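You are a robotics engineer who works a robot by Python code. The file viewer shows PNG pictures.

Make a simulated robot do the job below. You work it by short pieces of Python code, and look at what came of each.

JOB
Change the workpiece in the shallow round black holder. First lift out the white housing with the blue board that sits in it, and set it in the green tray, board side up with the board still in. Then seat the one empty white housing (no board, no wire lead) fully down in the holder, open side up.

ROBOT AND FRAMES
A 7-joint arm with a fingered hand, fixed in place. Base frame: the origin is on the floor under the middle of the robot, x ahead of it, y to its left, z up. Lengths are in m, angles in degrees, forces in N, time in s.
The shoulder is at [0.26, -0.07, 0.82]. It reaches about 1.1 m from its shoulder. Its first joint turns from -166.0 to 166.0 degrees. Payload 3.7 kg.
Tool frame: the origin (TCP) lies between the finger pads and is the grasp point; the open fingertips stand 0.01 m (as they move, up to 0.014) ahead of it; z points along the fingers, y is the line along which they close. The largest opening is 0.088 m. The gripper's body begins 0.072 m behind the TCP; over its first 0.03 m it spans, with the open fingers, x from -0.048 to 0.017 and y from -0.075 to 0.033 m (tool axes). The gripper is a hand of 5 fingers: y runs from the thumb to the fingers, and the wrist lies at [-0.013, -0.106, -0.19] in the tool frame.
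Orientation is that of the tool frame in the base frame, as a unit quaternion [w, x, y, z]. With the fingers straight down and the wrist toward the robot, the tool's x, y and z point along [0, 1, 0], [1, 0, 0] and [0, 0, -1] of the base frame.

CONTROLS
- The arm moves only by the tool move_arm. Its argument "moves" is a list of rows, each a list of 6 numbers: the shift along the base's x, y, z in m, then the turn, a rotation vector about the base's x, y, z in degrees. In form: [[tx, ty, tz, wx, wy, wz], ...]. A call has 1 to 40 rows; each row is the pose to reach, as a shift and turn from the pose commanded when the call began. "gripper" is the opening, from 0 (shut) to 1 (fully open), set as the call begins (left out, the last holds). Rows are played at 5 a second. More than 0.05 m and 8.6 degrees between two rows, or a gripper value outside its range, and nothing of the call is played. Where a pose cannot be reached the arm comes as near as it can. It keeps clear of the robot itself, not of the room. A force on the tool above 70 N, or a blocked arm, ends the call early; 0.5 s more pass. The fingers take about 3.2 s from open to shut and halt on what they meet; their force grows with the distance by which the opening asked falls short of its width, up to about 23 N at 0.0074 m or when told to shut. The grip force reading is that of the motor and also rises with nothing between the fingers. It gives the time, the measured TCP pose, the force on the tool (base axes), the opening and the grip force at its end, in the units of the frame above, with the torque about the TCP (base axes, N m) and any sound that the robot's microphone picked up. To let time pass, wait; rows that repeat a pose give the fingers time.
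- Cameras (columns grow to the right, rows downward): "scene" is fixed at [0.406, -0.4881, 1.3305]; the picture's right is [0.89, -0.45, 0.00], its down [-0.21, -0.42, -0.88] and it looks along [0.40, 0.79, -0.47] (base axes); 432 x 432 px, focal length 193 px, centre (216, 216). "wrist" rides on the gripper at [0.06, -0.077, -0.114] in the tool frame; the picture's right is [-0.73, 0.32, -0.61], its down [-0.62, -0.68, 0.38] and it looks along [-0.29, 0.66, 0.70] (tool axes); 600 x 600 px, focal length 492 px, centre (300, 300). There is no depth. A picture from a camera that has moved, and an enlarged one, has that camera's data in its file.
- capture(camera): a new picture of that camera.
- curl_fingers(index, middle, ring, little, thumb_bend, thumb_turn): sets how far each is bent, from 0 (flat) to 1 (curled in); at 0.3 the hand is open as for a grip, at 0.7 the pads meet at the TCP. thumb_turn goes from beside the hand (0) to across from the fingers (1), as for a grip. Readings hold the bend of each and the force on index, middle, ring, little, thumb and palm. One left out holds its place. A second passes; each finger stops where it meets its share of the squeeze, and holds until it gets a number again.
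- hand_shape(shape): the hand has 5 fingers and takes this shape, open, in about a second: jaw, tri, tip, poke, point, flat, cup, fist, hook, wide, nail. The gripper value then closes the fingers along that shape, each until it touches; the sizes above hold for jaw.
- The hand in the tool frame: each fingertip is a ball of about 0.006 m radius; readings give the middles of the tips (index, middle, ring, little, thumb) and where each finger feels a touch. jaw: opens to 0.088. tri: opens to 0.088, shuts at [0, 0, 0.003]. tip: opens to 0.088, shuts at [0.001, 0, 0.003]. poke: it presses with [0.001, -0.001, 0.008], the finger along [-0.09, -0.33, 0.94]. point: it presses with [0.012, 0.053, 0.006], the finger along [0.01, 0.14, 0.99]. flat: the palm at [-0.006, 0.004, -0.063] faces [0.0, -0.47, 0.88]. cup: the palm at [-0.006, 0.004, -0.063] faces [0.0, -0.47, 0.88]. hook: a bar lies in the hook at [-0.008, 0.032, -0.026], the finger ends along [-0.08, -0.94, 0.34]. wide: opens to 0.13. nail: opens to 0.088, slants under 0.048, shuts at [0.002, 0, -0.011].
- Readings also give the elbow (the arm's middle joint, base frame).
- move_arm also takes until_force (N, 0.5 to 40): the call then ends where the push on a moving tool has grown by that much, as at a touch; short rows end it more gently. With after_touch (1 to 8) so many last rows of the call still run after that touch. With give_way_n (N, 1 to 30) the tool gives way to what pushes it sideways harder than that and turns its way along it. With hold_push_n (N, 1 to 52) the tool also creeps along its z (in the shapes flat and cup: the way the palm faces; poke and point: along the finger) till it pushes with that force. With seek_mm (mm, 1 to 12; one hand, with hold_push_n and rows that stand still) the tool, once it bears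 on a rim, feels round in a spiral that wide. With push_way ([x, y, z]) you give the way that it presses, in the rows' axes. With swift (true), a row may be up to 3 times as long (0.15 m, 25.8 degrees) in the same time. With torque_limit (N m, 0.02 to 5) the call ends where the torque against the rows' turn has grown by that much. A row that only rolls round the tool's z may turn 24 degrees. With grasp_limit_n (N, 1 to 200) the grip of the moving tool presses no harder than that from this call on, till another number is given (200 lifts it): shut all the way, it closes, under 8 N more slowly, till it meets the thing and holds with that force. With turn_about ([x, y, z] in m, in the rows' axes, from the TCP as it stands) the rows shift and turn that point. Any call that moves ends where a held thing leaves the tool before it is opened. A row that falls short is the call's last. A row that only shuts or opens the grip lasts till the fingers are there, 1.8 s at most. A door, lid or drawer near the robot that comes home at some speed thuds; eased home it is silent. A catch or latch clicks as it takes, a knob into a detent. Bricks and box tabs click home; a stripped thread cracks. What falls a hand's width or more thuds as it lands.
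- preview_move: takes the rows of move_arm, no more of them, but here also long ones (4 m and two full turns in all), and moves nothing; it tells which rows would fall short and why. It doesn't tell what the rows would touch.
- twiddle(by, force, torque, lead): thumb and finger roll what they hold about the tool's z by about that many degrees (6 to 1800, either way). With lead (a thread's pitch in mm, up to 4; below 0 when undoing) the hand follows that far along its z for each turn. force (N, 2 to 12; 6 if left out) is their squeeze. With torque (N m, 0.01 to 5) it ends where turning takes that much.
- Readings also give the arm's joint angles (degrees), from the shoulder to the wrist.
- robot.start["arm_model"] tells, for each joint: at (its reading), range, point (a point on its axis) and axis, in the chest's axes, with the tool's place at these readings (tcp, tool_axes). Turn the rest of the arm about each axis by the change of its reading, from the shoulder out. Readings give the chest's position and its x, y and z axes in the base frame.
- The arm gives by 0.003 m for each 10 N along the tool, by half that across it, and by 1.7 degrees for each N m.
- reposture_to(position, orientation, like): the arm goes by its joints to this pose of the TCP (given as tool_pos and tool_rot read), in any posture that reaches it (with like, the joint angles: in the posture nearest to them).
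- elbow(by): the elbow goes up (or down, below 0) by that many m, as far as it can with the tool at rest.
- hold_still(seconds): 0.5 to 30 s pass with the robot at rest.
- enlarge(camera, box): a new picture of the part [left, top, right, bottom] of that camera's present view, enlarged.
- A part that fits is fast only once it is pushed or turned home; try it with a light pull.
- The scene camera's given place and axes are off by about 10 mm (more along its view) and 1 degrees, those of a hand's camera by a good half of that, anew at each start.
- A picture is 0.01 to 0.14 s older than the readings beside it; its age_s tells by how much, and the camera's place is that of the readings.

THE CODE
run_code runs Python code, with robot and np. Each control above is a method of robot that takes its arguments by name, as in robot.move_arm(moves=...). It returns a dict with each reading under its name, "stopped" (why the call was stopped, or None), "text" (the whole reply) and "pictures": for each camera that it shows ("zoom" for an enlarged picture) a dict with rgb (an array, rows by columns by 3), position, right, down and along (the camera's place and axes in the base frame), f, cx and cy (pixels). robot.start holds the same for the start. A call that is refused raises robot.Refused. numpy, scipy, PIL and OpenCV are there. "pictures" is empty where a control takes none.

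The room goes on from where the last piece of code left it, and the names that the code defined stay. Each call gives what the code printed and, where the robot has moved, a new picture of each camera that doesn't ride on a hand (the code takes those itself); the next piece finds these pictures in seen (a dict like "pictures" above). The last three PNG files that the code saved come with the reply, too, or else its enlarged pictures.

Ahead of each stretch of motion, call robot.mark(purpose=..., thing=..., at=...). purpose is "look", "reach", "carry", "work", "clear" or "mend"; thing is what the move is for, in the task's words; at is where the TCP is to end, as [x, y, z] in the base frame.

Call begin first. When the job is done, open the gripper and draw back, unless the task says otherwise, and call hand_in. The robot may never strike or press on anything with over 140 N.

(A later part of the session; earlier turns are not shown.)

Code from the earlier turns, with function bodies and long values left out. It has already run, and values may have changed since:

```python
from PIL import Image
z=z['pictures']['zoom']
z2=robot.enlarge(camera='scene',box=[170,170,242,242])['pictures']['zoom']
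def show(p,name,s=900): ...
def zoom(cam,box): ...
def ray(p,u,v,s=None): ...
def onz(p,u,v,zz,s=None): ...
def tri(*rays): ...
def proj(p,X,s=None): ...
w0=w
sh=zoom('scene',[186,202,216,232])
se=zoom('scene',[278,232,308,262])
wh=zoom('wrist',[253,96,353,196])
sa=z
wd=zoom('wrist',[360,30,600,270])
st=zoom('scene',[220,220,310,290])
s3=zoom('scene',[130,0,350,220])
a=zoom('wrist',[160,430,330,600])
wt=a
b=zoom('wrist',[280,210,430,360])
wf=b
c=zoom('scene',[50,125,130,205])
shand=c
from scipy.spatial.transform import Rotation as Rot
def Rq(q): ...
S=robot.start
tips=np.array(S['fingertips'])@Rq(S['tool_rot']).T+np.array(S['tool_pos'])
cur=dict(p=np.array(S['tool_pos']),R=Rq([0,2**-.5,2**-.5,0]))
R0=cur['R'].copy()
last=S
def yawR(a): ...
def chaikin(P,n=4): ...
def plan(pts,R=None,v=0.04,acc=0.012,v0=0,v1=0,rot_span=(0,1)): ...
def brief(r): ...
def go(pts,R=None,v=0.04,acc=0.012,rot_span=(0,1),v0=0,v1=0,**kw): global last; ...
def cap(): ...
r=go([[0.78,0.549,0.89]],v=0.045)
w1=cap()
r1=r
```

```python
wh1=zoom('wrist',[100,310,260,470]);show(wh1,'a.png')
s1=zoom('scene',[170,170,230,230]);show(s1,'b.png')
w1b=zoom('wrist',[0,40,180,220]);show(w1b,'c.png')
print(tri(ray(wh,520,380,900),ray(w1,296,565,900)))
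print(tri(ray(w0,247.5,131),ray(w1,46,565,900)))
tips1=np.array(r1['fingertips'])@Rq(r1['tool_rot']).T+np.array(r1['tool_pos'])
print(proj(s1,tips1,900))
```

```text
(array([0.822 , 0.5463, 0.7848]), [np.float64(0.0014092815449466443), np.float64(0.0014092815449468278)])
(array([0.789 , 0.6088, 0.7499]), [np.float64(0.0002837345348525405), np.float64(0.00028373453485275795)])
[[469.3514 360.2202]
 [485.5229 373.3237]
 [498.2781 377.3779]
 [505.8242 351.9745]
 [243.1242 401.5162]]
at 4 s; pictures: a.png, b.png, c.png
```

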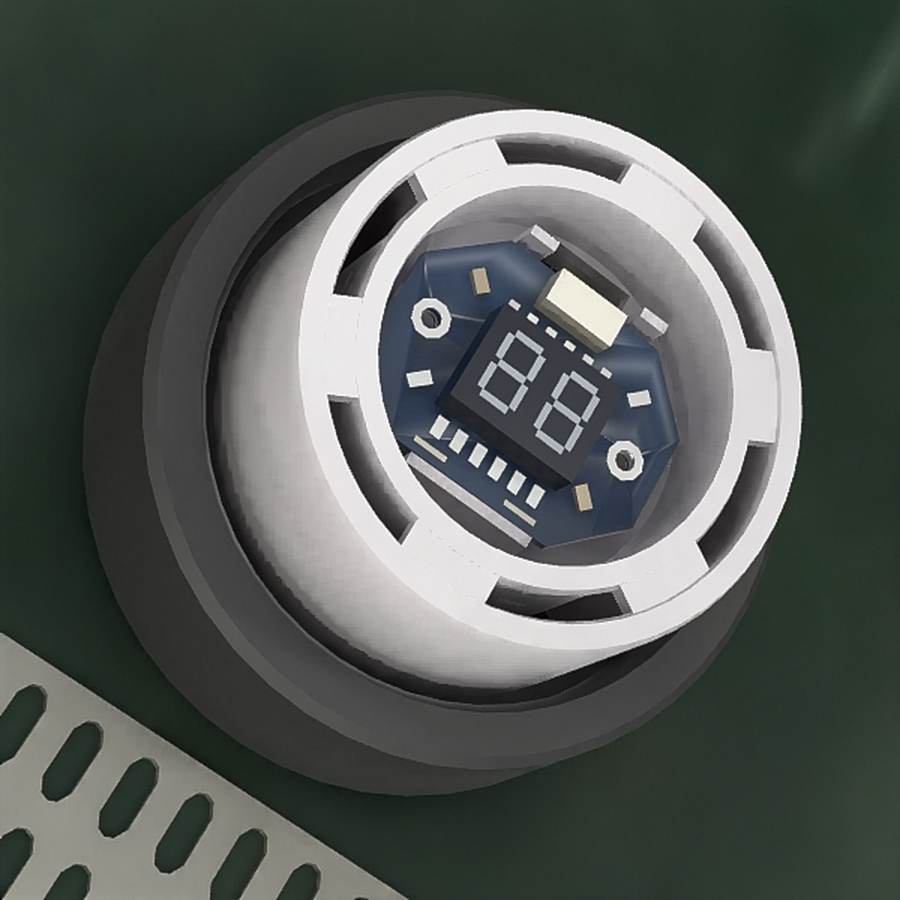

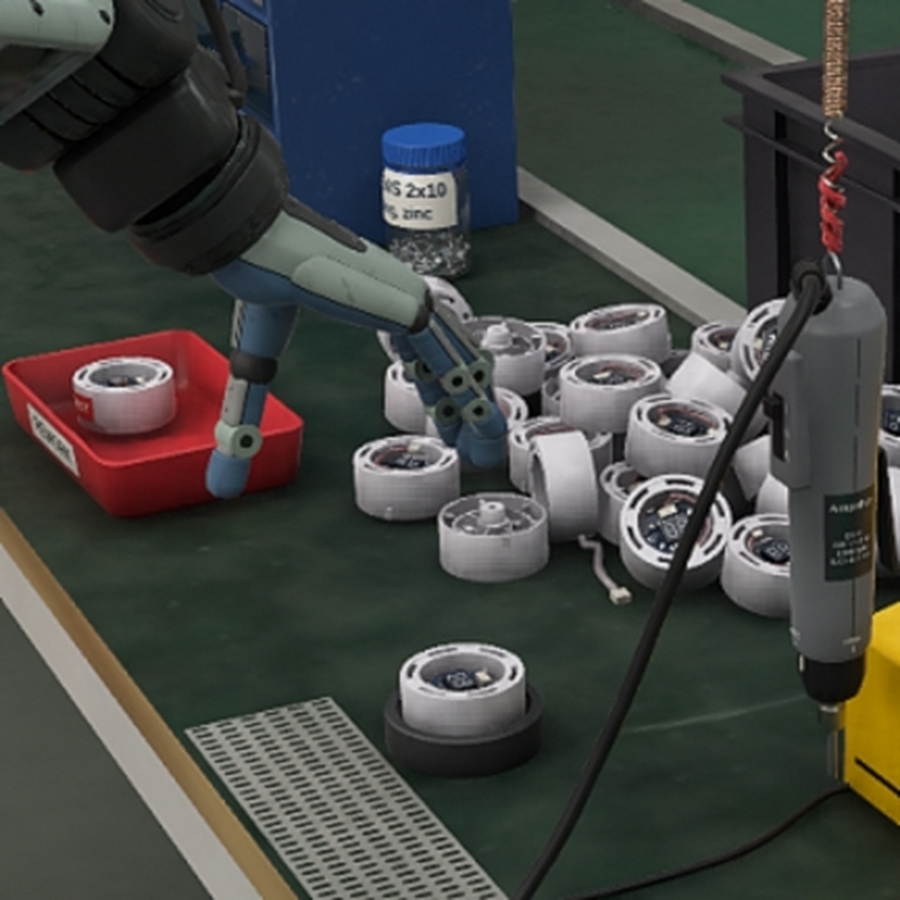

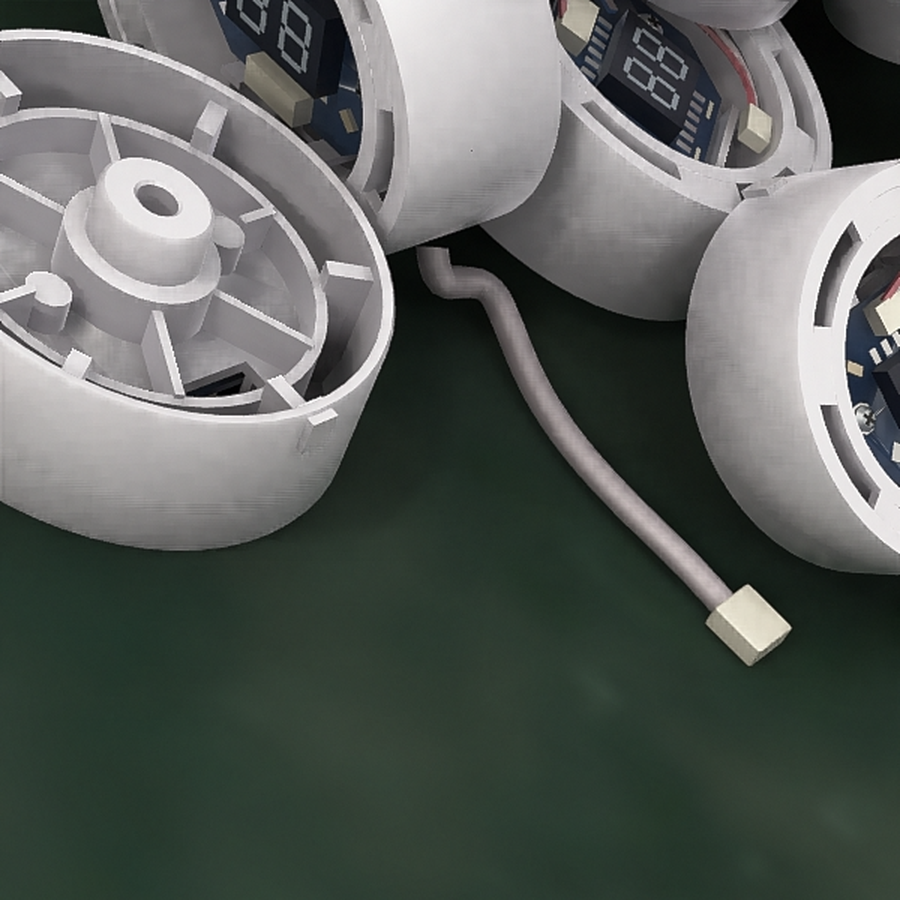

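```python
from scipy.optimize import least_squares
from scipy.ndimage import map_coordinates,gaussian_filter
import cv2
cal=np.zeros(12)
def is_scene(p): return abs(p['position'][2]-1.3305)<1e-3 and abs(p['position'][1]+0.4881)<1e-3
def fix(p,c=None):
    c=cal if c is None else c
    c=c[:6] if is_scene(p) else c[6:12]
    Rc=np.stack([p['right'],p['down'],p['along']],1)
    q=dict(p);q['position']=p['position']+Rc@c[:3]
    Rn=Rc@Rot.from_rotvec(c[3:6]).as_matrix()
    q['right'],q['down'],q['along']=Rn.T
    return q
def circ(c,r,ang=None,n=(0,0,1)):
    a=np.radians(np.arange(0,360,5) if ang is None else ang)
    n=np.array(n,float);n/=np.linalg.norm(n)
    e1=np.array([1.,0,0]);e1-=n*(e1@n);e1/=np.linalg.norm(e1);e2=np.cross(n,e1)
    return np.array(c)+r*(np.outer(np.cos(a),e1)+np.outer(np.sin(a),e2))
def snap(p,uv,rng=8,sign=-1,s=900,thr=3):
    g=gaussian_filter(np.array(Image.fromarray(p['rgb']).resize((s,s),Image.BICUBIC)).astype(float).mean(2),1.0)
    t=np.gradient(uv,axis=0);nn=np.c_[t[:,1],-t[:,0]];nn/=np.linalg.norm(nn,axis=1)[:,None]
    if np.mean(np.sum(nn*(uv-uv.mean(0)),1))<0: nn=-nn
    out=[];d=np.arange(-rng,rng+.01,.25)
    for a,b in zip(uv,nn):
        q=a+d[:,None]*b
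        if q.min()<1 or q.max()>s-1: continue
        v=map_coordinates(g,[q[:,1]-.5,q[:,0]-.5],order=1);gr=np.gradient(v,.25)
        gr=np.abs(gr) if sign==0 else gr*sign
        gr=np.convolve(gr,np.ones(5)/5,'same')
        i=np.argmax(gr)
        if gr[i]>thr and 0<i<len(d)-1: out.append(q[i])
    return np.array(out)
def ell(pts,n=72):
    (cx,cy),(a,b),t=cv2.fitEllipse(np.array(pts,np.float32));t=np.radians(t);u=np.linspace(0,2*np.pi,n,endpoint=False)
    return np.c_[cx+a/2*np.cos(u)*np.cos(t)-b/2*np.sin(u)*np.sin(t),cy+a/2*np.cos(u)*np.sin(t)+b/2*np.sin(u)*np.cos(t)]
def draw(p,name,*sets,s=900):
    im=np.array(Image.fromarray(p['rgb']).resize((s,s),Image.LANCZOS))
    cols=[(255,0,0),(0,255,0),(255,255,0),(0,255,255),(255,0,255),(255,128,0)]
    for k,uv in enumerate(sets):
        for u,v in np.atleast_2d(uv):
            if abs(u)<5000 and abs(v)<5000: cv2.circle(im,(int(u),int(v)),2,cols[k%6],-1)
    Image.fromarray(im).save(name)
e1=snap(wh1,ell([(530,110),(400,155),(320,250),(300,360),(340,510),(440,615),(570,651),(700,612),(785,505),(800,390),(760,255),(660,148)]))
e0=snap(wh,ell([(440,223),(390,248),(377,300),(400,385),(470,480),(590,537),(650,512),(662,460),(630,360),(540,262)]))
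es=snap(sh,ell([(445,327),(360,343),(320,388),(360,424),(440,438),(530,422),(571,381),(530,342)]),thr=1)
draw(wh1,'a.png',e1);draw(wh,'b.png',e0);draw(sh,'c.png',es)
def onzs(p,uv,zz,s=900):
    k=p['rgb'].shape[1]/s;uv=np.asarray(uv,float)*k
    d=p['along']+np.outer((uv[:,0]-p['cx'])/p['f'],p['right'])+np.outer((uv[:,1]-p['cy'])/p['f'],p['down'])
    return p['position']+d*((zz-p['position'][2])/d[:,2])[:,None]
# observations: (pic,u,v,size,sigma_m)
pts_obs={
 'strip':[(sh,180,434,900,.001),(w0,247.5,131,600,.0015),(w1,46,565,900,.0005)],
 'plug':[(sh,761,226,900,.001),(w0,276,62,600,.002),(w1b,752,625,900,.0005)],
 'boss':[(sh,506,51,900,.001),(w1b,157,198,900,.0005)],
 'conn':[(sh,486,391,900,.001),(wh,524,367,900,.001),(wh1,586,305,900,.0004)],
 'hole1':[(wh,432,351,900,.001),(wh1,431,318,900,.0004)],
 'foot':[(wd,483,100,900,.003),(w1,792,134,900,.003),(s3,834,844,900,.003)],
 'feed':[(wd,381,100,900,.003),(w1,791,202,900,.002),(sa,545,216,900,.02)],
}
known=[(shand,511,768,900,tips[4],.0012),(s1,226,480,900,tips1[4],.0012),(shand,779,745,900,tips[2],.0015),(s1,487,450,900,tips1[2],.0015),
 (wf,225,428,900,tips[0],.001),(wf,375,575,900,tips[1],.001),(wf,562,678,900,tips[2],.001),(wt,290,700,900,tips[4],.0012)]
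circ_obs={'H1':[(wh1,e1,.0003),(wh,e0,.001),(sh,es,.001)]}
circ0={'H1':[.822,.546,.785,.027]}
def rres(p,u,v,s,X,sig):
    o,d=ray(p,u,v,s);return np.cross(X-o,d)/sig
def BA():
    global cal,P3,C3
    names=list(pts_obs);cn=list(circ_obs)
    x0=np.r_[cal,np.concatenate([tri(*[ray(fix(p),u,v,s) for p,u,v,s,_ in pts_obs[n]])[0] for n in names]),np.concatenate([circ0[n] for n in cn])]
    def f(x):
        c=x[:12];res=[c/np.array([.01,.01,.015,.0175,.0175,.0175,.005,.005,.007,.01,.01,.01])]
        for i,n in enumerate(names):
            for p,u,v,s,sig in pts_obs[n]: res.append(rres(fix(p,c),u,v,s,x[12+3*i:15+3*i],sig))
        for p,u,v,s,X,sig in known: res.append(rres(fix(p,c),u,v,s,X,sig))
        o=12+3*len(names)
        for i,n in enumerate(cn):
            C=x[o+4*i:o+4*i+4]
            for p,e,sig in circ_obs[n]:
                X=onzs(fix(p,c),e,C[2]);res.append((np.linalg.norm(X[:,:2]-C[:2],axis=1)-C[3])/sig*np.sqrt(4/len(e)))
        return np.concatenate(res)
    sol=least_squares(f,x0,x_scale=1e-3,loss='soft_l1',f_scale=2)
    sd=np.sqrt(np.diag(np.linalg.inv(sol.jac.T@sol.jac)))
    x=sol.x;cal=x[:12];print('cost',sol.cost,'cal',cal,'sd',sd[:12])
    P3={n:x[12+3*i:15+3*i] for i,n in enumerate(names)};o=12+3*len(names)
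    C3={n:x[o+4*i:o+4*i+4] for i,n in enumerate(cn)}
    for n in names: print(n,P3[n],[round(1000*float(np.linalg.norm(rres(fix(p),u,v,s,P3[n],1))),1) for p,u,v,s,_ in pts_obs[n]])
    for i,n in enumerate(cn): print(n,C3[n],sd[o+4*i:o+4*i+4])
    print([round(1000*float(np.linalg.norm(rres(fix(p),u,v,s,X,1))),1) for p,u,v,s,X,_ in known])
BA()
```

```text
cost 7.502673818894689 cal [-0.0009 -0.0115  0.0057  0.0157  0.0049  0.0081  0.0038 -0.0051 -0.0078
 -0.01   -0.0094 -0.0024] sd [0.0071 0.0075 0.0031 0.0061 0.0059 0.004  0.0009 0.0008 0.0017 0.0021
 0.004  0.0057]
strip [0.788  0.6117 0.7491] [0.4, 0.4, 0.1]
plug [0.9459 0.6429 0.7519] [0.5, 1.4, 0.2]
boss [0.9126 0.7141 0.7767] [0.1, 0.0]
conn [0.8345 0.547  0.7777] [0.1, 0.3, 0.0]
hole1 [0.8252 0.5586 0.7748] [0.1, 0.0]
foot [1.7465 0.2646 0.7589] [0.4, 0.3, 0.5]
feed [1.1254 0.4377 0.8893] [0.6, 0.3, 3.4]
H1 [0.8251 0.5467 0.7821 0.0261] [0.0009 0.0009 0.0011 0.0002]
[0.4, 0.7, 1.4, 1.7, 0.5, 0.7, 0.2, 1.2]
at 4 s; pictures: a.png, b.png, c.png
```

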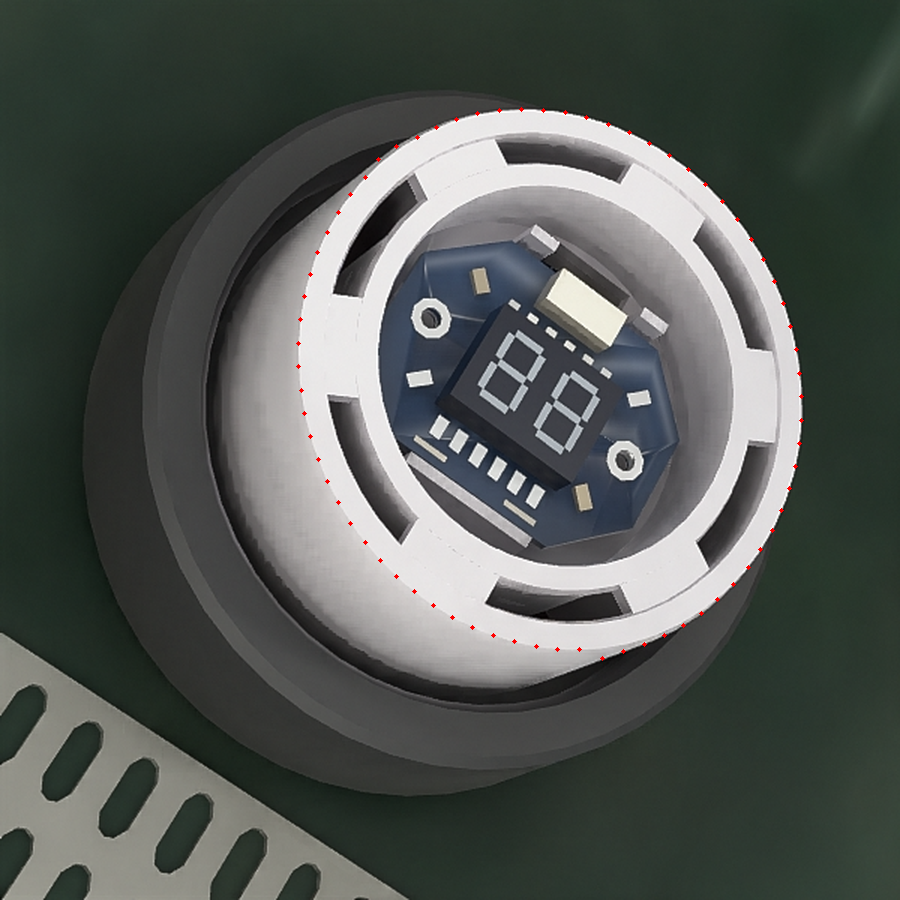

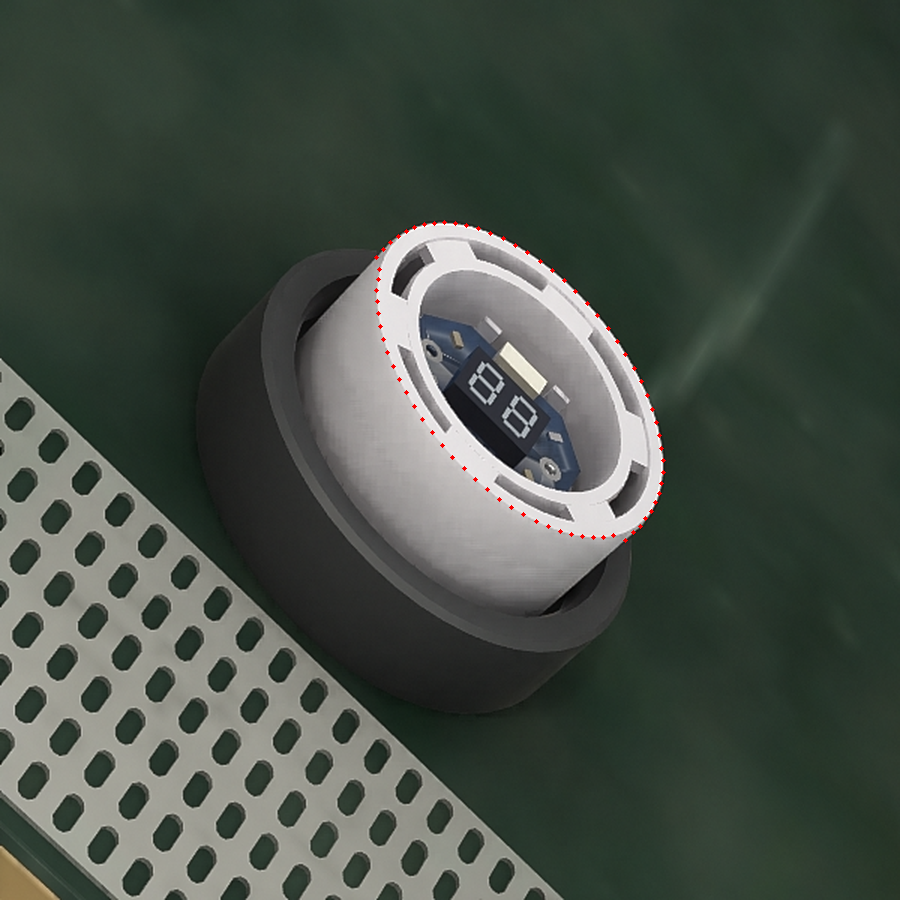

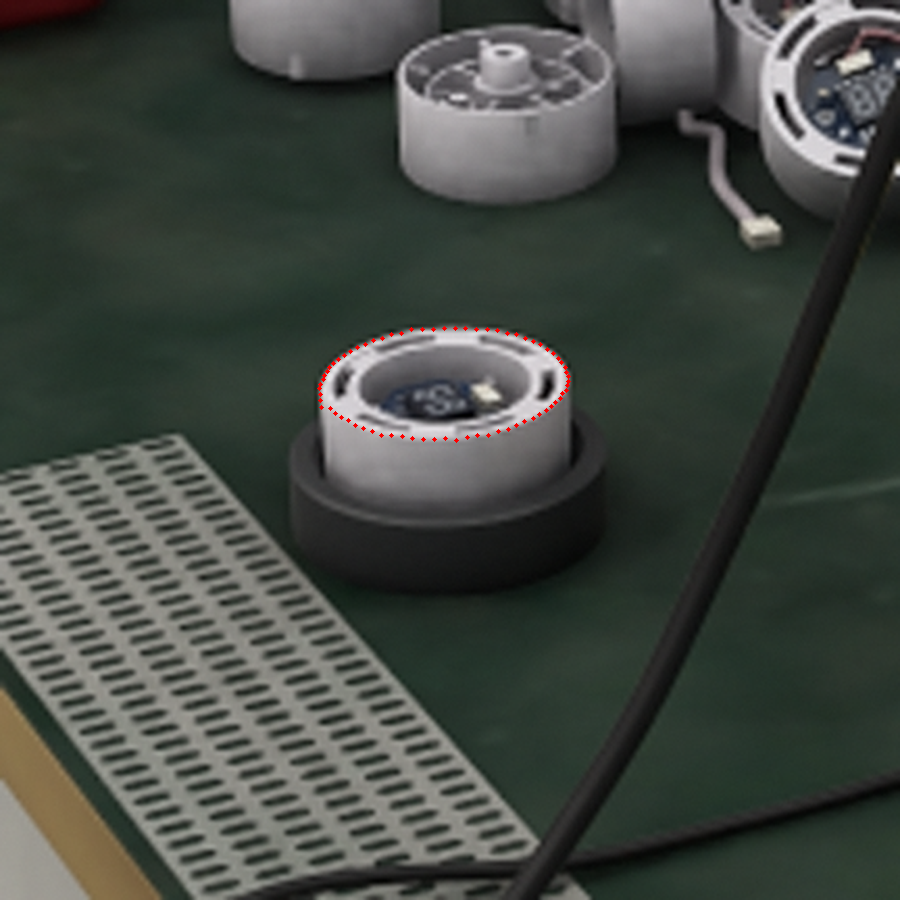

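```python
k1=snap(wh1,ell([(420,90),(300,125),(200,215),(150,330),(147,450),(200,600),(320,725),(470,769),(620,735),(730,635),(520,102)]),sign=0,thr=.6,rng=5)
k1=np.array([q for q in k1 if cv2.pointPolygonTest(e1.astype(np.float32),(float(q[0]),float(q[1])),True)<-12])
k0=snap(wh,ell([(345,249),(290,272),(261,345),(285,440),(360,550),(460,630),(550,651),(615,615),(631,565)]),sign=0,thr=.6,rng=5)
k0=np.array([q for q in k0 if cv2.pointPolygonTest(e0.astype(np.float32),(float(q[0]),float(q[1])),True)<-12])
draw(wh1,'a.png',k1);draw(wh,'b.png',k0)
circ_obs['K']=[(wh1,k1,.0004),(wh,k0,.001)];circ0['K']=[.825,.546,.766,.033]
BA()
zb=0.748
F=fix
for n,(u,v) in dict(fl=(84,430),fr=(503,686),br=(694,497)).items(): print(' base',n,onz(F(st),u,v,zb,864))
for h in (0.05,0.055):
    print('  rim',h,[onz(F(st),u,v,zb+h,864) for (u,v) in [(78,345),(521,597),(720,410),(294,210)]])
ee=snap(se,ell([(400,323),(320,338),(284,392),(330,460),(430,505),(530,516),(605,495),(631,445),(590,385),(500,338)]),thr=1)
def fitc(p,e,zz):
    X=onzs(F(p),e,zz)[:,:2]
    s=least_squares(lambda c:np.linalg.norm(X-c[:2],axis=1)-c[2],np.r_[X.mean(0),.026]);return s.x,np.std(s.fun)
for zz in (.77,.775,.78): print(zz,fitc(se,ee,zz))
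def fit3(obs,r,c0):
    def f(x):
        n=np.array([x[3],x[4],1.]);n/=np.linalg.norm(n);res=[]
        for p,e,sig in obs:
            q=F(p);k=q['rgb'].shape[1]/900;uv=e*k
            d=q['along']+np.outer((uv[:,0]-q['cx'])/q['f'],q['right'])+np.outer((uv[:,1]-q['cy'])/q['f'],q['down'])
            X=q['position']+d*(((x[:3]-q['position'])@n)/(d@n))[:,None]
            res.append((np.linalg.norm(X-x[:3],axis=1)-r)/sig)
        return np.concatenate(res)
    s=least_squares(f,np.r_[c0,0,0],x_scale=1e-3,loss='soft_l1');return s.x[:3],np.degrees(np.arctan(s.x[3:])),np.std(s.fun)
print(fit3([(se,ee,.0003)],C3['H1'][3],[1.08,.03,.775]))
print(fit3([(wh1,e1,.0003)],C3['H1'][3],C3['H1'][:3]))
print(' post',onz(F(st),495,155,zb+0.0,864), 'rail',onz(F(st),860,420,zb,864),onz(F(st),520,185,zb,864))
print(' edge',onz(F(sa),0,205,zb,900),onz(F(sa),520,895,zb,900))
print('driver tip',tri(ray(F(s1),836,782,900),ray(F(wd),155,573,900)))
print('driver top',tri(ray(F(s1),835,280,900),ray(F(wd),640,222,900)))
cs=np.array([(385,175),(372,198),(355,232),(335,280),(315,328),(295,375),(270,420),(240,455),(215,490),(205,540),(201,650)],float)
cs_d=np.stack([np.interp(np.linspace(0,len(cs)-1,400),np.arange(len(cs)),cs[:,k]) for k in (0,1)],1)
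for (u,v) in [(735,305),(758,370),(730,440),(660,520),(570,595),(485,655)]:
    c=[tri(ray(F(wd),u,v,900),ray(F(sa),a,b,900)) for a,b in cs_d]
    i=np.argmin([x[1][0] for x in c]);print('cable',c[i],cs_d[i])
for a,b in cs:
    o,d=ray(F(sa),a,b,900);print((a,b),[o+d*(yy-o[1])/d[1] for yy in (.2,.25,.3)])
draw(se,'c.png',ee)
```

```text
cost 7.948606112928703 cal [-0.0006 -0.012   0.0057  0.0152  0.0047  0.0079  0.0037 -0.0051 -0.0079
 -0.0102 -0.009  -0.0032] sd [0.0071 0.0074 0.0031 0.0061 0.0059 0.004  0.0009 0.0007 0.0017 0.0021
 0.0038 0.0055]
strip [0.7879 0.6116 0.749 ] [0.4, 0.4, 0.1]
plug [0.9458 0.6429 0.7517] [0.5, 1.4, 0.2]
boss [0.9125 0.7141 0.7766] [0.1, 0.0]
conn [0.8345 0.5469 0.7777] [0.1, 0.2, 0.0]
hole1 [0.8252 0.5585 0.7748] [0.1, 0.0]
foot [1.7466 0.2648 0.7589] [0.4, 0.2, 0.5]
feed [1.1254 0.4379 0.8894] [0.6, 0.3, 3.3]
H1 [0.8251 0.5466 0.7821 0.0261] [0.0009 0.0009 0.0011 0.0002]
K [0.8252 0.5467 0.7651 0.0339] [0.0011 0.001  0.0014 0.0003]
[0.4, 0.8, 1.4, 1.7, 0.6, 0.7, 0.2, 1.3]
 base fl [0.8006 0.1533 0.748 ]
 base fr [ 0.8704 -0.0735  0.748 ]
 base br [ 1.0324 -0.0241  0.748 ]
  rim 0.05 [array([0.7983, 0.1576, 0.798 ]), array([ 0.8707, -0.0744,  0.798 ]), array([ 1.0369, -0.0242,  0.798 ]), array([0.9667, 0.2104, 0.798 ])]
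  rim 0.055 [array([0.7948, 0.1518, 0.803 ]), array([ 0.8665, -0.0782,  0.803 ]), array([ 1.0311, -0.0284,  0.803 ]), array([0.9615, 0.204 , 0.803 ])]
0.77 (array([1.1032, 0.0422, 0.0266]), np.float64(0.00029270658194605786))
0.775 (array([1.0971, 0.0377, 0.0263]), np.float64(0.0002901319295647643))
0.78 (array([1.091 , 0.0331, 0.0261]), np.float64(0.0002875572771834728))
(array([1.0882, 0.031 , 0.7823]), array([0.1163, 0.3067]), np.float64(0.8849487572358039))
(array([0.8249, 0.5467, 0.7825]), array([ 0.4144, -0.4999]), np.float64(0.44086413833405647))
 post [1.1695 0.2687 0.748 ] rail [ 1.1509 -0.0204  0.748 ] [1.1581 0.2335 0.748 ]
 edge [0.6939 1.1363 0.748 ] [ 0.7052 -0.1296  0.748 ]
driver tip (array([0.9209, 0.3944, 0.7772]), [np.float64(0.000865855791323546), np.float64(0.0008658557913235506)])
driver top (array([0.9167, 0.3952, 0.9876]), [np.float64(0.0007642387388880187), np.float64(0.0007642387388880169)])
cable (array([0.8895, 0.3638, 0.9996]), [np.float64(9.561596728742396e-05), np.float64(9.561596728761287e-05)]) [385. 175.]
cable (array([0.8743, 0.3475, 0.9972]), [np.float64(0.00010486463923154678), np.float64(0.00010486463923176262)]) [378.8095 185.9524]
cable (array([0.8586, 0.3393, 0.9832]), [np.float64(1.0732041411344085e-05), np.float64(1.0732041411124777e-05)]) [367.2707 207.4586]
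cable (array([0.842 , 0.336 , 0.9582]), [np.float64(0.00012352472967855019), np.float64(0.0001235247296787196)]) [351.8922 239.4586]
cable (array([0.828 , 0.3363, 0.928 ]), [np.float64(6.145330214905645e-05), np.float64(6.145330214891005e-05)]) [337.3559 274.3459]
cable (array([0.8164, 0.3389, 0.8995]), [np.float64(1.5057396561736968e-05), np.float64(1.505739656152048e-05)]) [324.3233 305.6241]
(np.float64(385.0), np.float64(175.0)) [array([0.7963, 0.2   , 1.0656]), array([0.8248, 0.25  , 1.0455]), array([0.8532, 0.3   , 1.0254])]
(np.float64(372.0), np.float64(198.0)) [array([0.786 , 0.2   , 1.0502]), array([0.8137, 0.25  , 1.0289]), array([0.8414, 0.3   , 1.0077])]
(np.float64(355.0), np.float64(232.0)) [array([0.7724, 0.2   , 1.0268]), array([0.7991, 0.25  , 1.0039]), array([0.8258, 0.3   , 0.9809])]
(np.float64(335.0), np.float64(280.0)) [array([0.7562, 0.2   , 0.9927]), array([0.7817, 0.25  , 0.9672]), array([0.8072, 0.3   , 0.9417])]
(np.float64(315.0), np.float64(328.0)) [array([0.7396, 0.2   , 0.9578]), array([0.7638, 0.25  , 0.9297]), array([0.7881, 0.3   , 0.9017])]
(np.float64(295.0), np.float64(375.0)) [array([0.7226, 0.2   , 0.9229]), array([0.7456, 0.25  , 0.8923]), array([0.7687, 0.3   , 0.8617])]
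(np.float64(270.0), np.float64(420.0)) [array([0.7013, 0.2   , 0.8902]), array([0.7227, 0.25  , 0.8572]), array([0.7442, 0.3   , 0.8241])]
(np.float64(240.0), np.float64(455.0)) [array([0.6761, 0.2   , 0.867 ]), array([0.6957, 0.25  , 0.8322]), array([0.7153, 0.3   , 0.7974])]
(np.float64(215.0), np.float64(490.0)) [array([0.6547, 0.2   , 0.8424]), array([0.6728, 0.25  , 0.8059]), array([0.6908, 0.3   , 0.7693])]
(np.float64(205.0), np.float64(540.0)) [array([0.6442, 0.2   , 0.8   ]), array([0.6615, 0.25  , 0.7603]), array([0.6787, 0.3   , 0.7207])]
(np.float64(201.0), np.float64(650.0)) [array([0.6345, 0.2   , 0.6951]), array([0.651 , 0.25  , 0.6477]), array([0.6675, 0.3   , 0.6003])]
at 4 s; pictures: a.png, b.png, c.png
```

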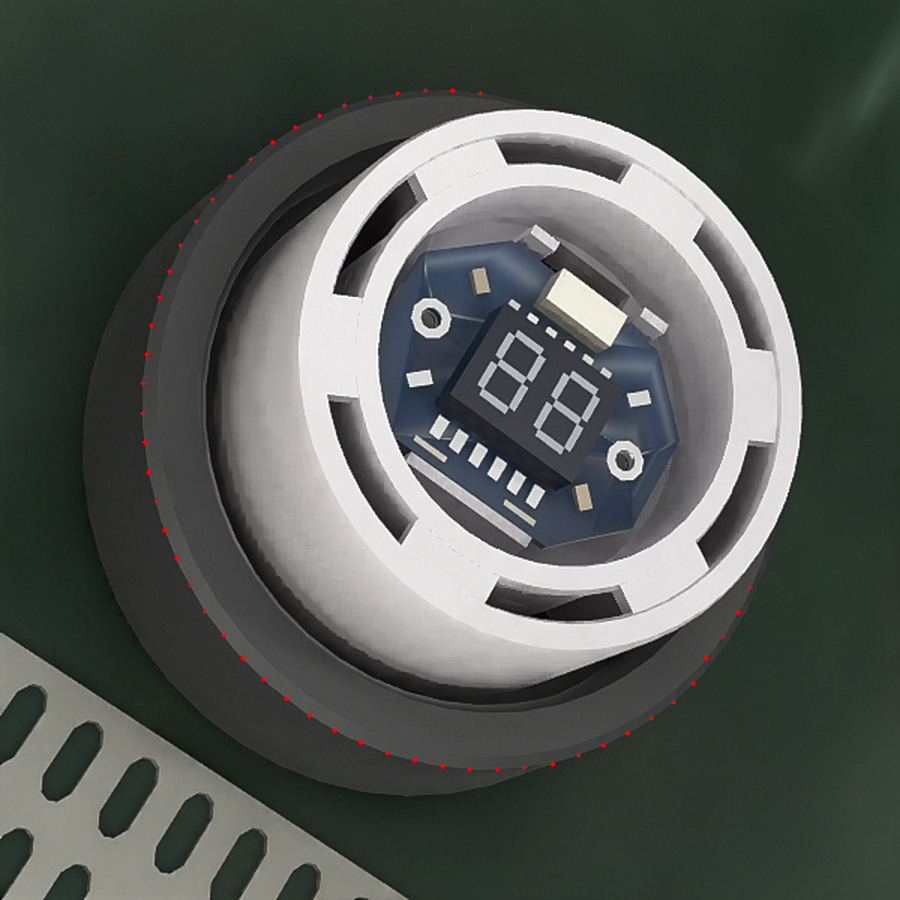

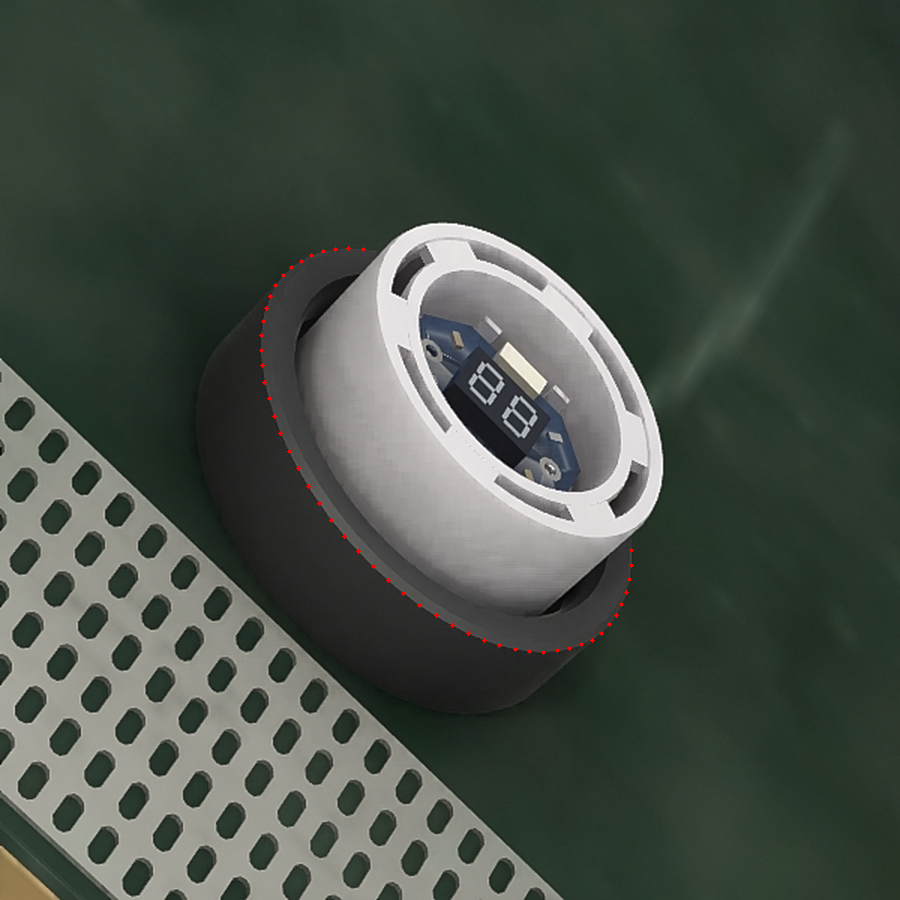

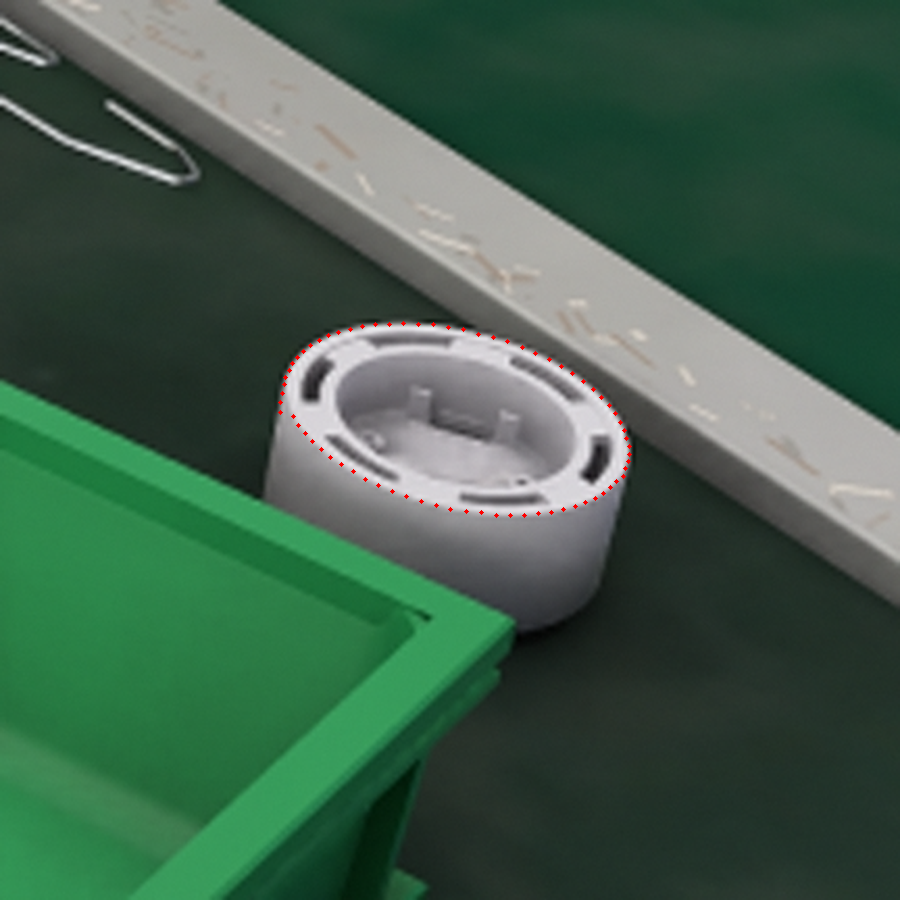

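```python
cur['p']=np.array(last['tool_pos'])
G1=np.array([0.825,0.5506,0.7815])
robot.mark(purpose='reach',thing='white housing with the blue board in the holder',at=G1.tolist())
r=go([[0.825,0.5506,0.835],[0.825,0.5506,0.80],G1],v=0.025,acc=0.005,gripper=0.78)
r2=r;w2=cap()
H=C3['H1'];K=C3['K']
tips2=np.array(r['fingertips'])@Rq(r['tool_rot']).T+np.array(r['tool_pos']);print(tips2)
draw(w2,'a.png',proj(F(w2),circ(H[:3],H[3]),900),proj(F(w2),circ(K[:3],K[3]),900),proj(F(w2),tips2,900))
s2=zoom('scene',[186,202,216,232]);draw(s2,'b.png',proj(F(s2),tips2,900))
```

```text
clock: 6.1
tool_pos: [0.8245, 0.5505, 0.7824]
tool_rot: [0.0, 0.707, 0.707, -0.001]
contact_force: [0.3, -1.3, 0.4]
torque: [-0.02, 0.03, 0.02]
width: 0.0715
gripper_force: 0.1
shape: jaw
bend: [0.38, 0.39, 0.38, 0.39, 0.37, 0.98]
finger forces: [0.0, 0.0, 0.0, 0.0, 0.0, 0.1]
fingertips: [[0.0051, 0.0403, 0.0037], [-0.0093, 0.0399, 0.0029], [-0.0231, 0.0409, -0.0003], [-0.0359, 0.0416, -0.013], [0.0001, -0.041, 0.0032]]
joint angles: [-56.9, 46.8, -7.1, 68.3, -33.5, 46.5, 72.5]
elbow: [0.4674, 0.2386, 1.1093]
joints allow a turn about the tool's z of: [60.0, -140.0]
chest position: [0.261, 0.0019, 0.8205]
chest axes: [[1.0, 0.0, -0.0012], [0.0, 1.0, -0.0009], [0.0012, 0.0009, 1.0]]
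[[0.8648 0.5556 0.7786]
 [0.8644 0.5412 0.7795]
 [0.8654 0.5274 0.7827]
 [0.8661 0.5146 0.7954]
 [0.7835 0.5506 0.7793]]
at 6 s; pictures: scene, a.png, b.png
```

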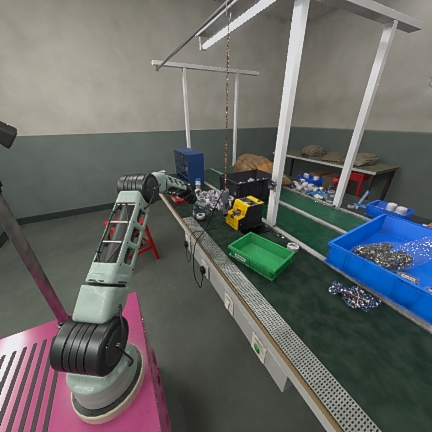

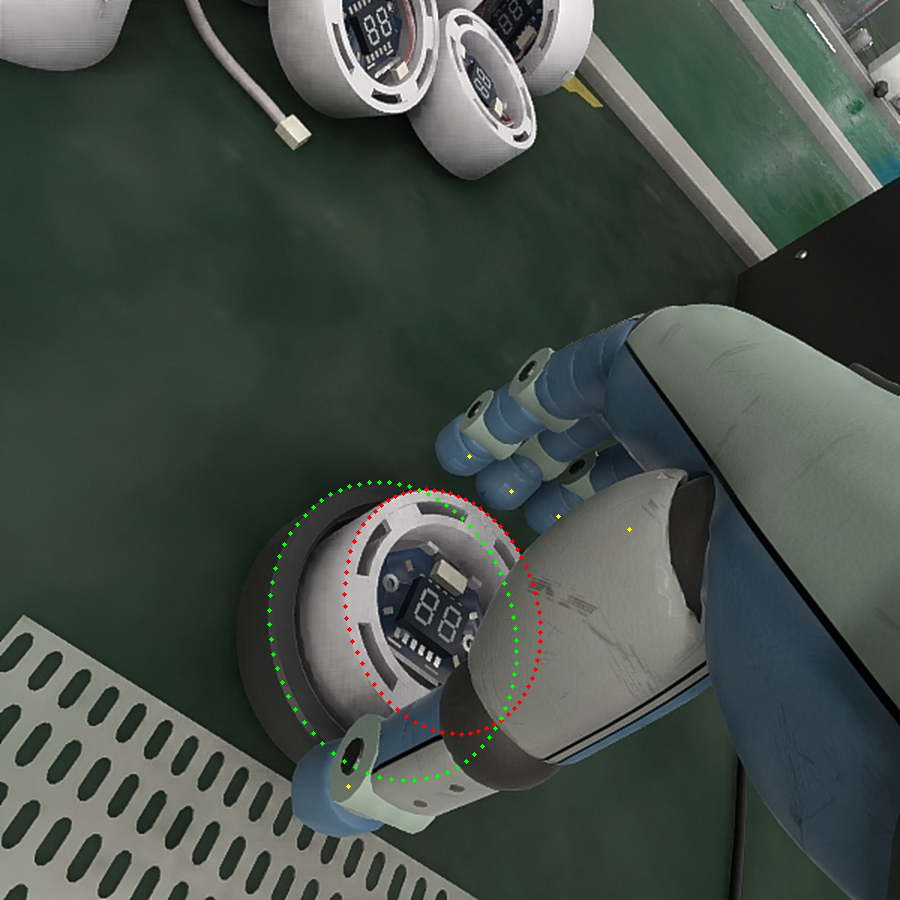

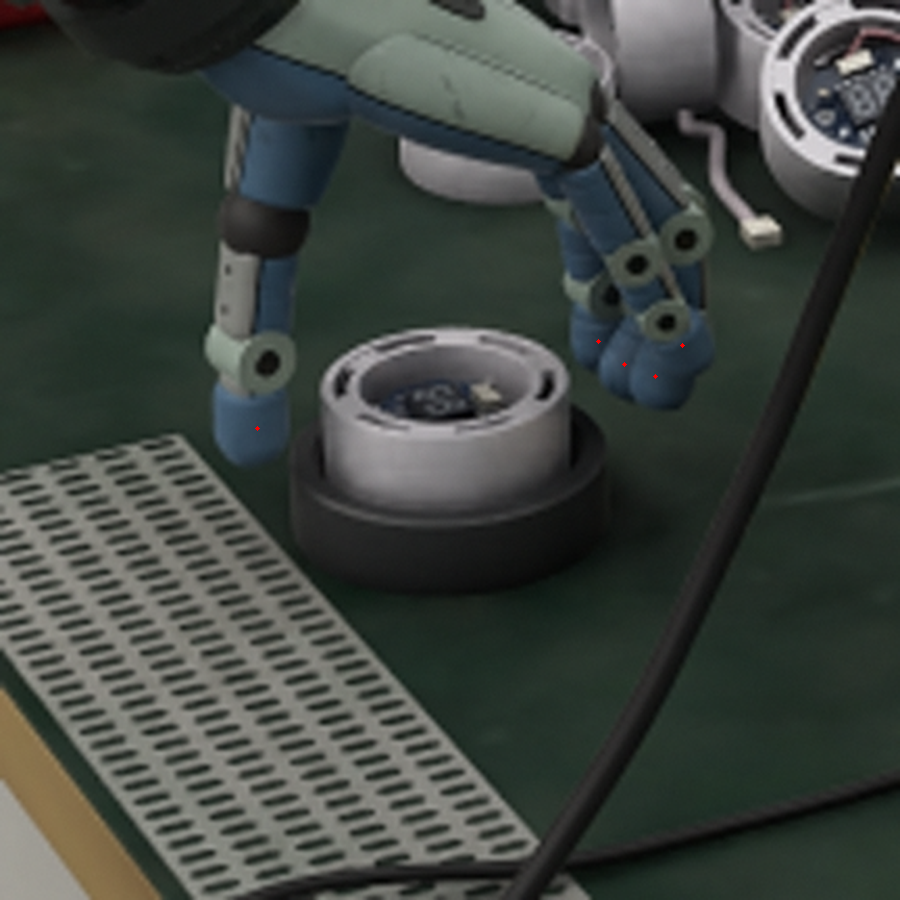

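```python
def step(d,n=1,hold=0,rv=(0,0,0),**kw):
    global last
    d=np.array(d,float);rv=np.array(rv,float)
    rows=[list(np.r_[d,rv]*(i+1)/n) for i in range(n)]+[list(np.r_[d,rv])]*hold
    r=robot.move_arm(moves=[[float(x) for x in q] for q in rows],**kw);last=r
    if r['stopped']: cur['p']=np.array(r['tool_pos'])
    else:
        cur['p']=cur['p']+d;cur['R']=Rot.from_rotvec(rv,degrees=True).as_matrix()@cur['R']
    print(r['text']);return r
def tipsw(r): return np.array(r['fingertips'])@Rq(r['tool_rot']).T+np.array(r['tool_pos'])
robot.mark(purpose='reach',thing='white housing with the blue board in the holder',at=[0.8253,0.5505,0.778])
r=step([0.0008,0,-0.0042],hold=7,gripper=0.45,grasp_limit_n=10)
r3=r;w3=cap();print(tipsw(r))
wz3=zoom('wrist',[140,300,400,560])
draw(wz3,'a.png',proj(F(wz3),circ(H[:3],H[3]),900),proj(F(wz3),circ(K[:3],K[3]),900),proj(F(wz3),tipsw(r),900))
s3b=zoom('scene',[186,202,216,232]);draw(s3b,'b.png',proj(F(s3b),tipsw(r),900))
```

```text
clock: 7.8
tool_pos: [0.8241, 0.5505, 0.7779]
tool_rot: [0.0, 0.707, 0.707, -0.001]
contact_force: [-0.2, -1.0, 0.5]
mean force: [-0.03, 0.03, 0.22]
torque: [0.03, 0.0, -0.03]
width: 0.0441
gripper_force: 10.7
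shape: jaw
bend: [0.52, 0.5, 0.54, 0.57, 0.5, 1.0]
finger forces: [4.0, 4.4, 1.1, 0.0, 9.9, 0.0]
fingertips: [[0.0045, 0.0257, 0.0029], [-0.0103, 0.0276, 0.0029], [-0.023, 0.0246, 0.0], [-0.0365, 0.0229, -0.0097], [0.0007, -0.031, 0.0029]]
touch: [[0.0046, 0.0234, 0.0028], [-0.0085, 0.0238, 0.0034], [-0.0197, 0.0202, -0.0001], -, [0.0002, -0.0271, 0.0031]]
joint angles: [-56.9, 47.0, -7.2, 68.5, -33.5, 46.2, 72.7]
elbow: [0.4651, 0.238, 1.1096]
joints allow a turn about the tool's z of: [60.0, -140.0]
chest position: [0.261, 0.0019, 0.8205]
chest axes: [[1.0, 0.0, -0.0011], [0.0, 1.0, -0.0009], [0.0011, 0.0009, 1.0]]
[[0.8498 0.555  0.775 ]
 [0.8517 0.5402 0.775 ]
 [0.8487 0.5275 0.7779]
 [0.847  0.514  0.7876]
 [0.7931 0.5512 0.775 ]]
at 8 s; pictures: scene, a.png, b.png
```

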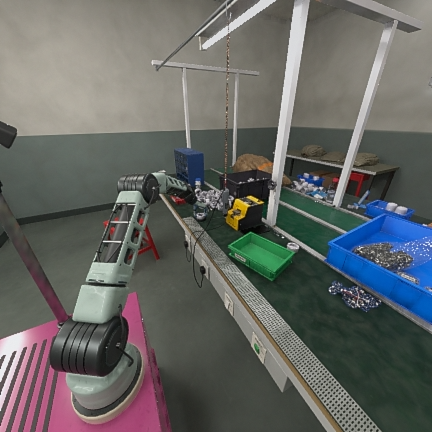

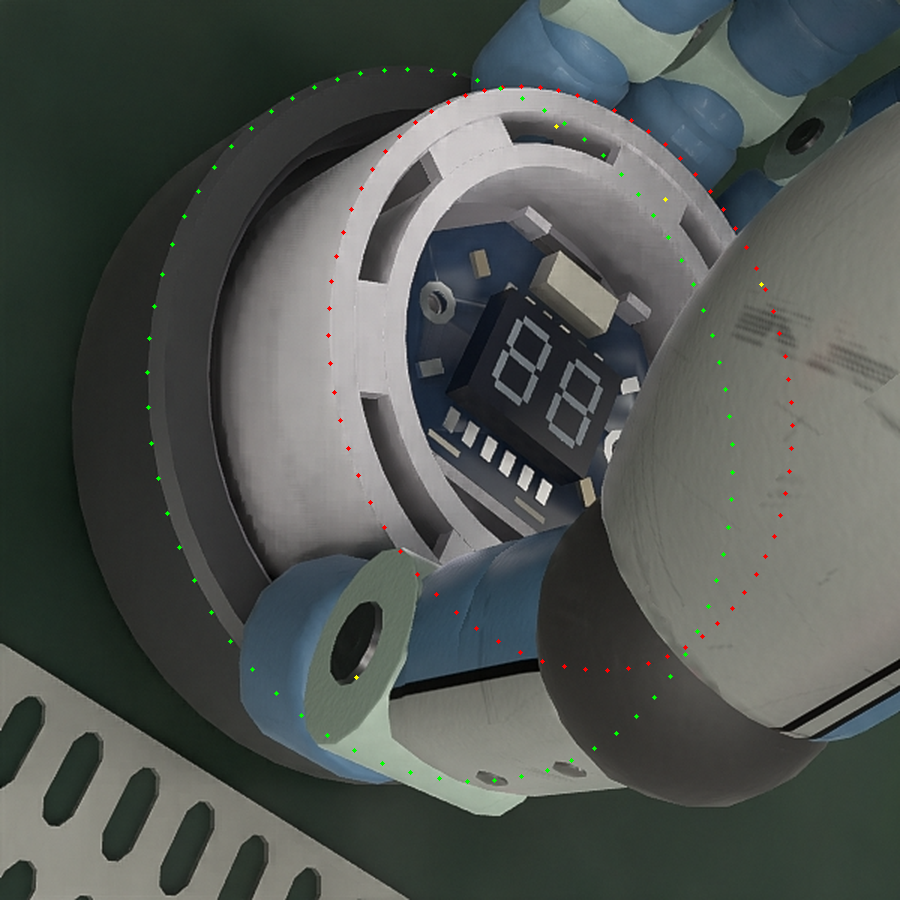

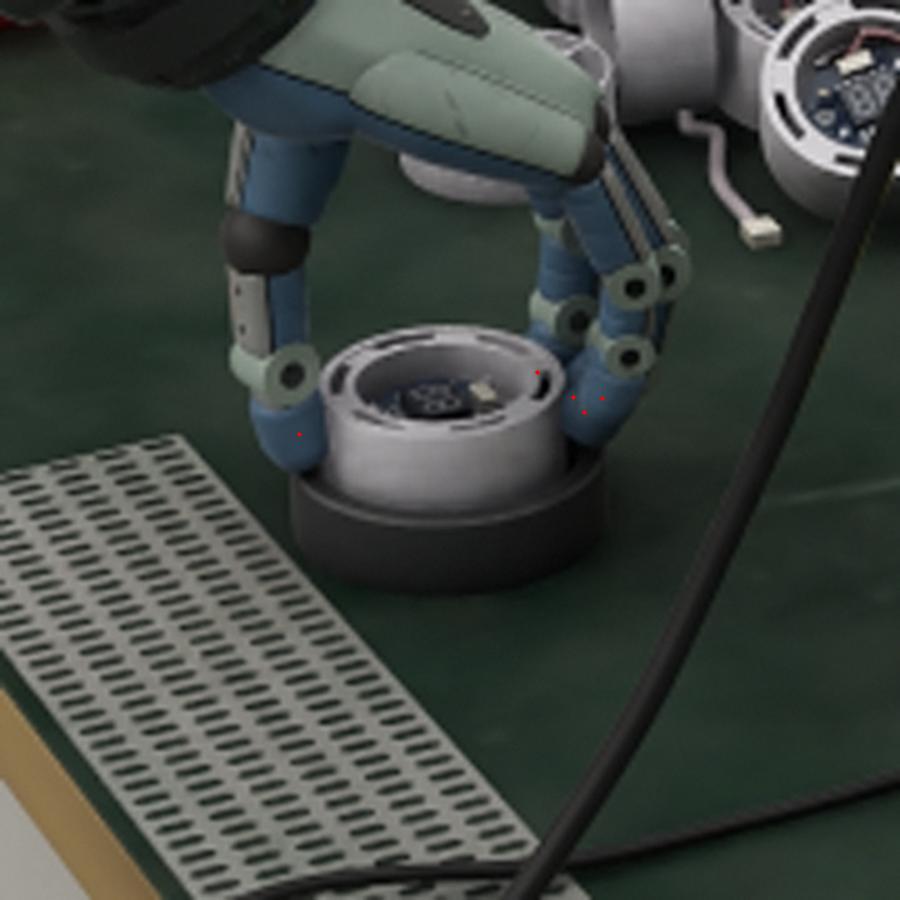

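```python
def big(p,s=900): return np.array(Image.fromarray(p['rgb']).resize((s,s),Image.LANCZOS))
def gam(a,g=.5): return (255*(a/255.)**g).astype(np.uint8)
A=gam(big(s2)[300:630,240:660]);B=gam(big(s3b)[300:630,240:660])
Image.fromarray(np.concatenate([A,B],1)).resize((1680,660)).save('a.png')
uv=proj(F(wz3),circ(H[:3],H[3],np.arange(-20,165,3)),900)
e3=snap(wz3,uv,rng=7,sign=0,thr=1.5);draw(wz3,'b.png',e3)
print(fit3([(wz3,e3,.0003)],H[3],H[:3]))
es3=snap(s3b,proj(F(s3b),circ(H[:3],H[3]),900),rng=9,thr=1)
print(fit3([(wz3,e3,.0003),(s3b,es3,.001)],H[3],H[:3]))
print(fit3([(s3b,es3,.001)],H[3],H[:3]),fit3([(sh,es,.001)],H[3],H[:3]))
```

```text
(array([0.8246, 0.5469, 0.7827]), array([ 0.7761, -0.4096]), np.float64(0.539856765550624))
(array([0.8246, 0.5468, 0.7824]), array([ 0.1626, -1.1348]), np.float64(0.9025975758556716))
(array([0.8246, 0.548 , 0.7818]), array([-0.7233, -0.945 ]), np.float64(0.9616551250693934)) (array([0.8214, 0.5381, 0.7867]), array([-0.1741,  0.0501]), np.float64(0.3077444106992964))
at 8 s; pictures: a.png, b.png
```

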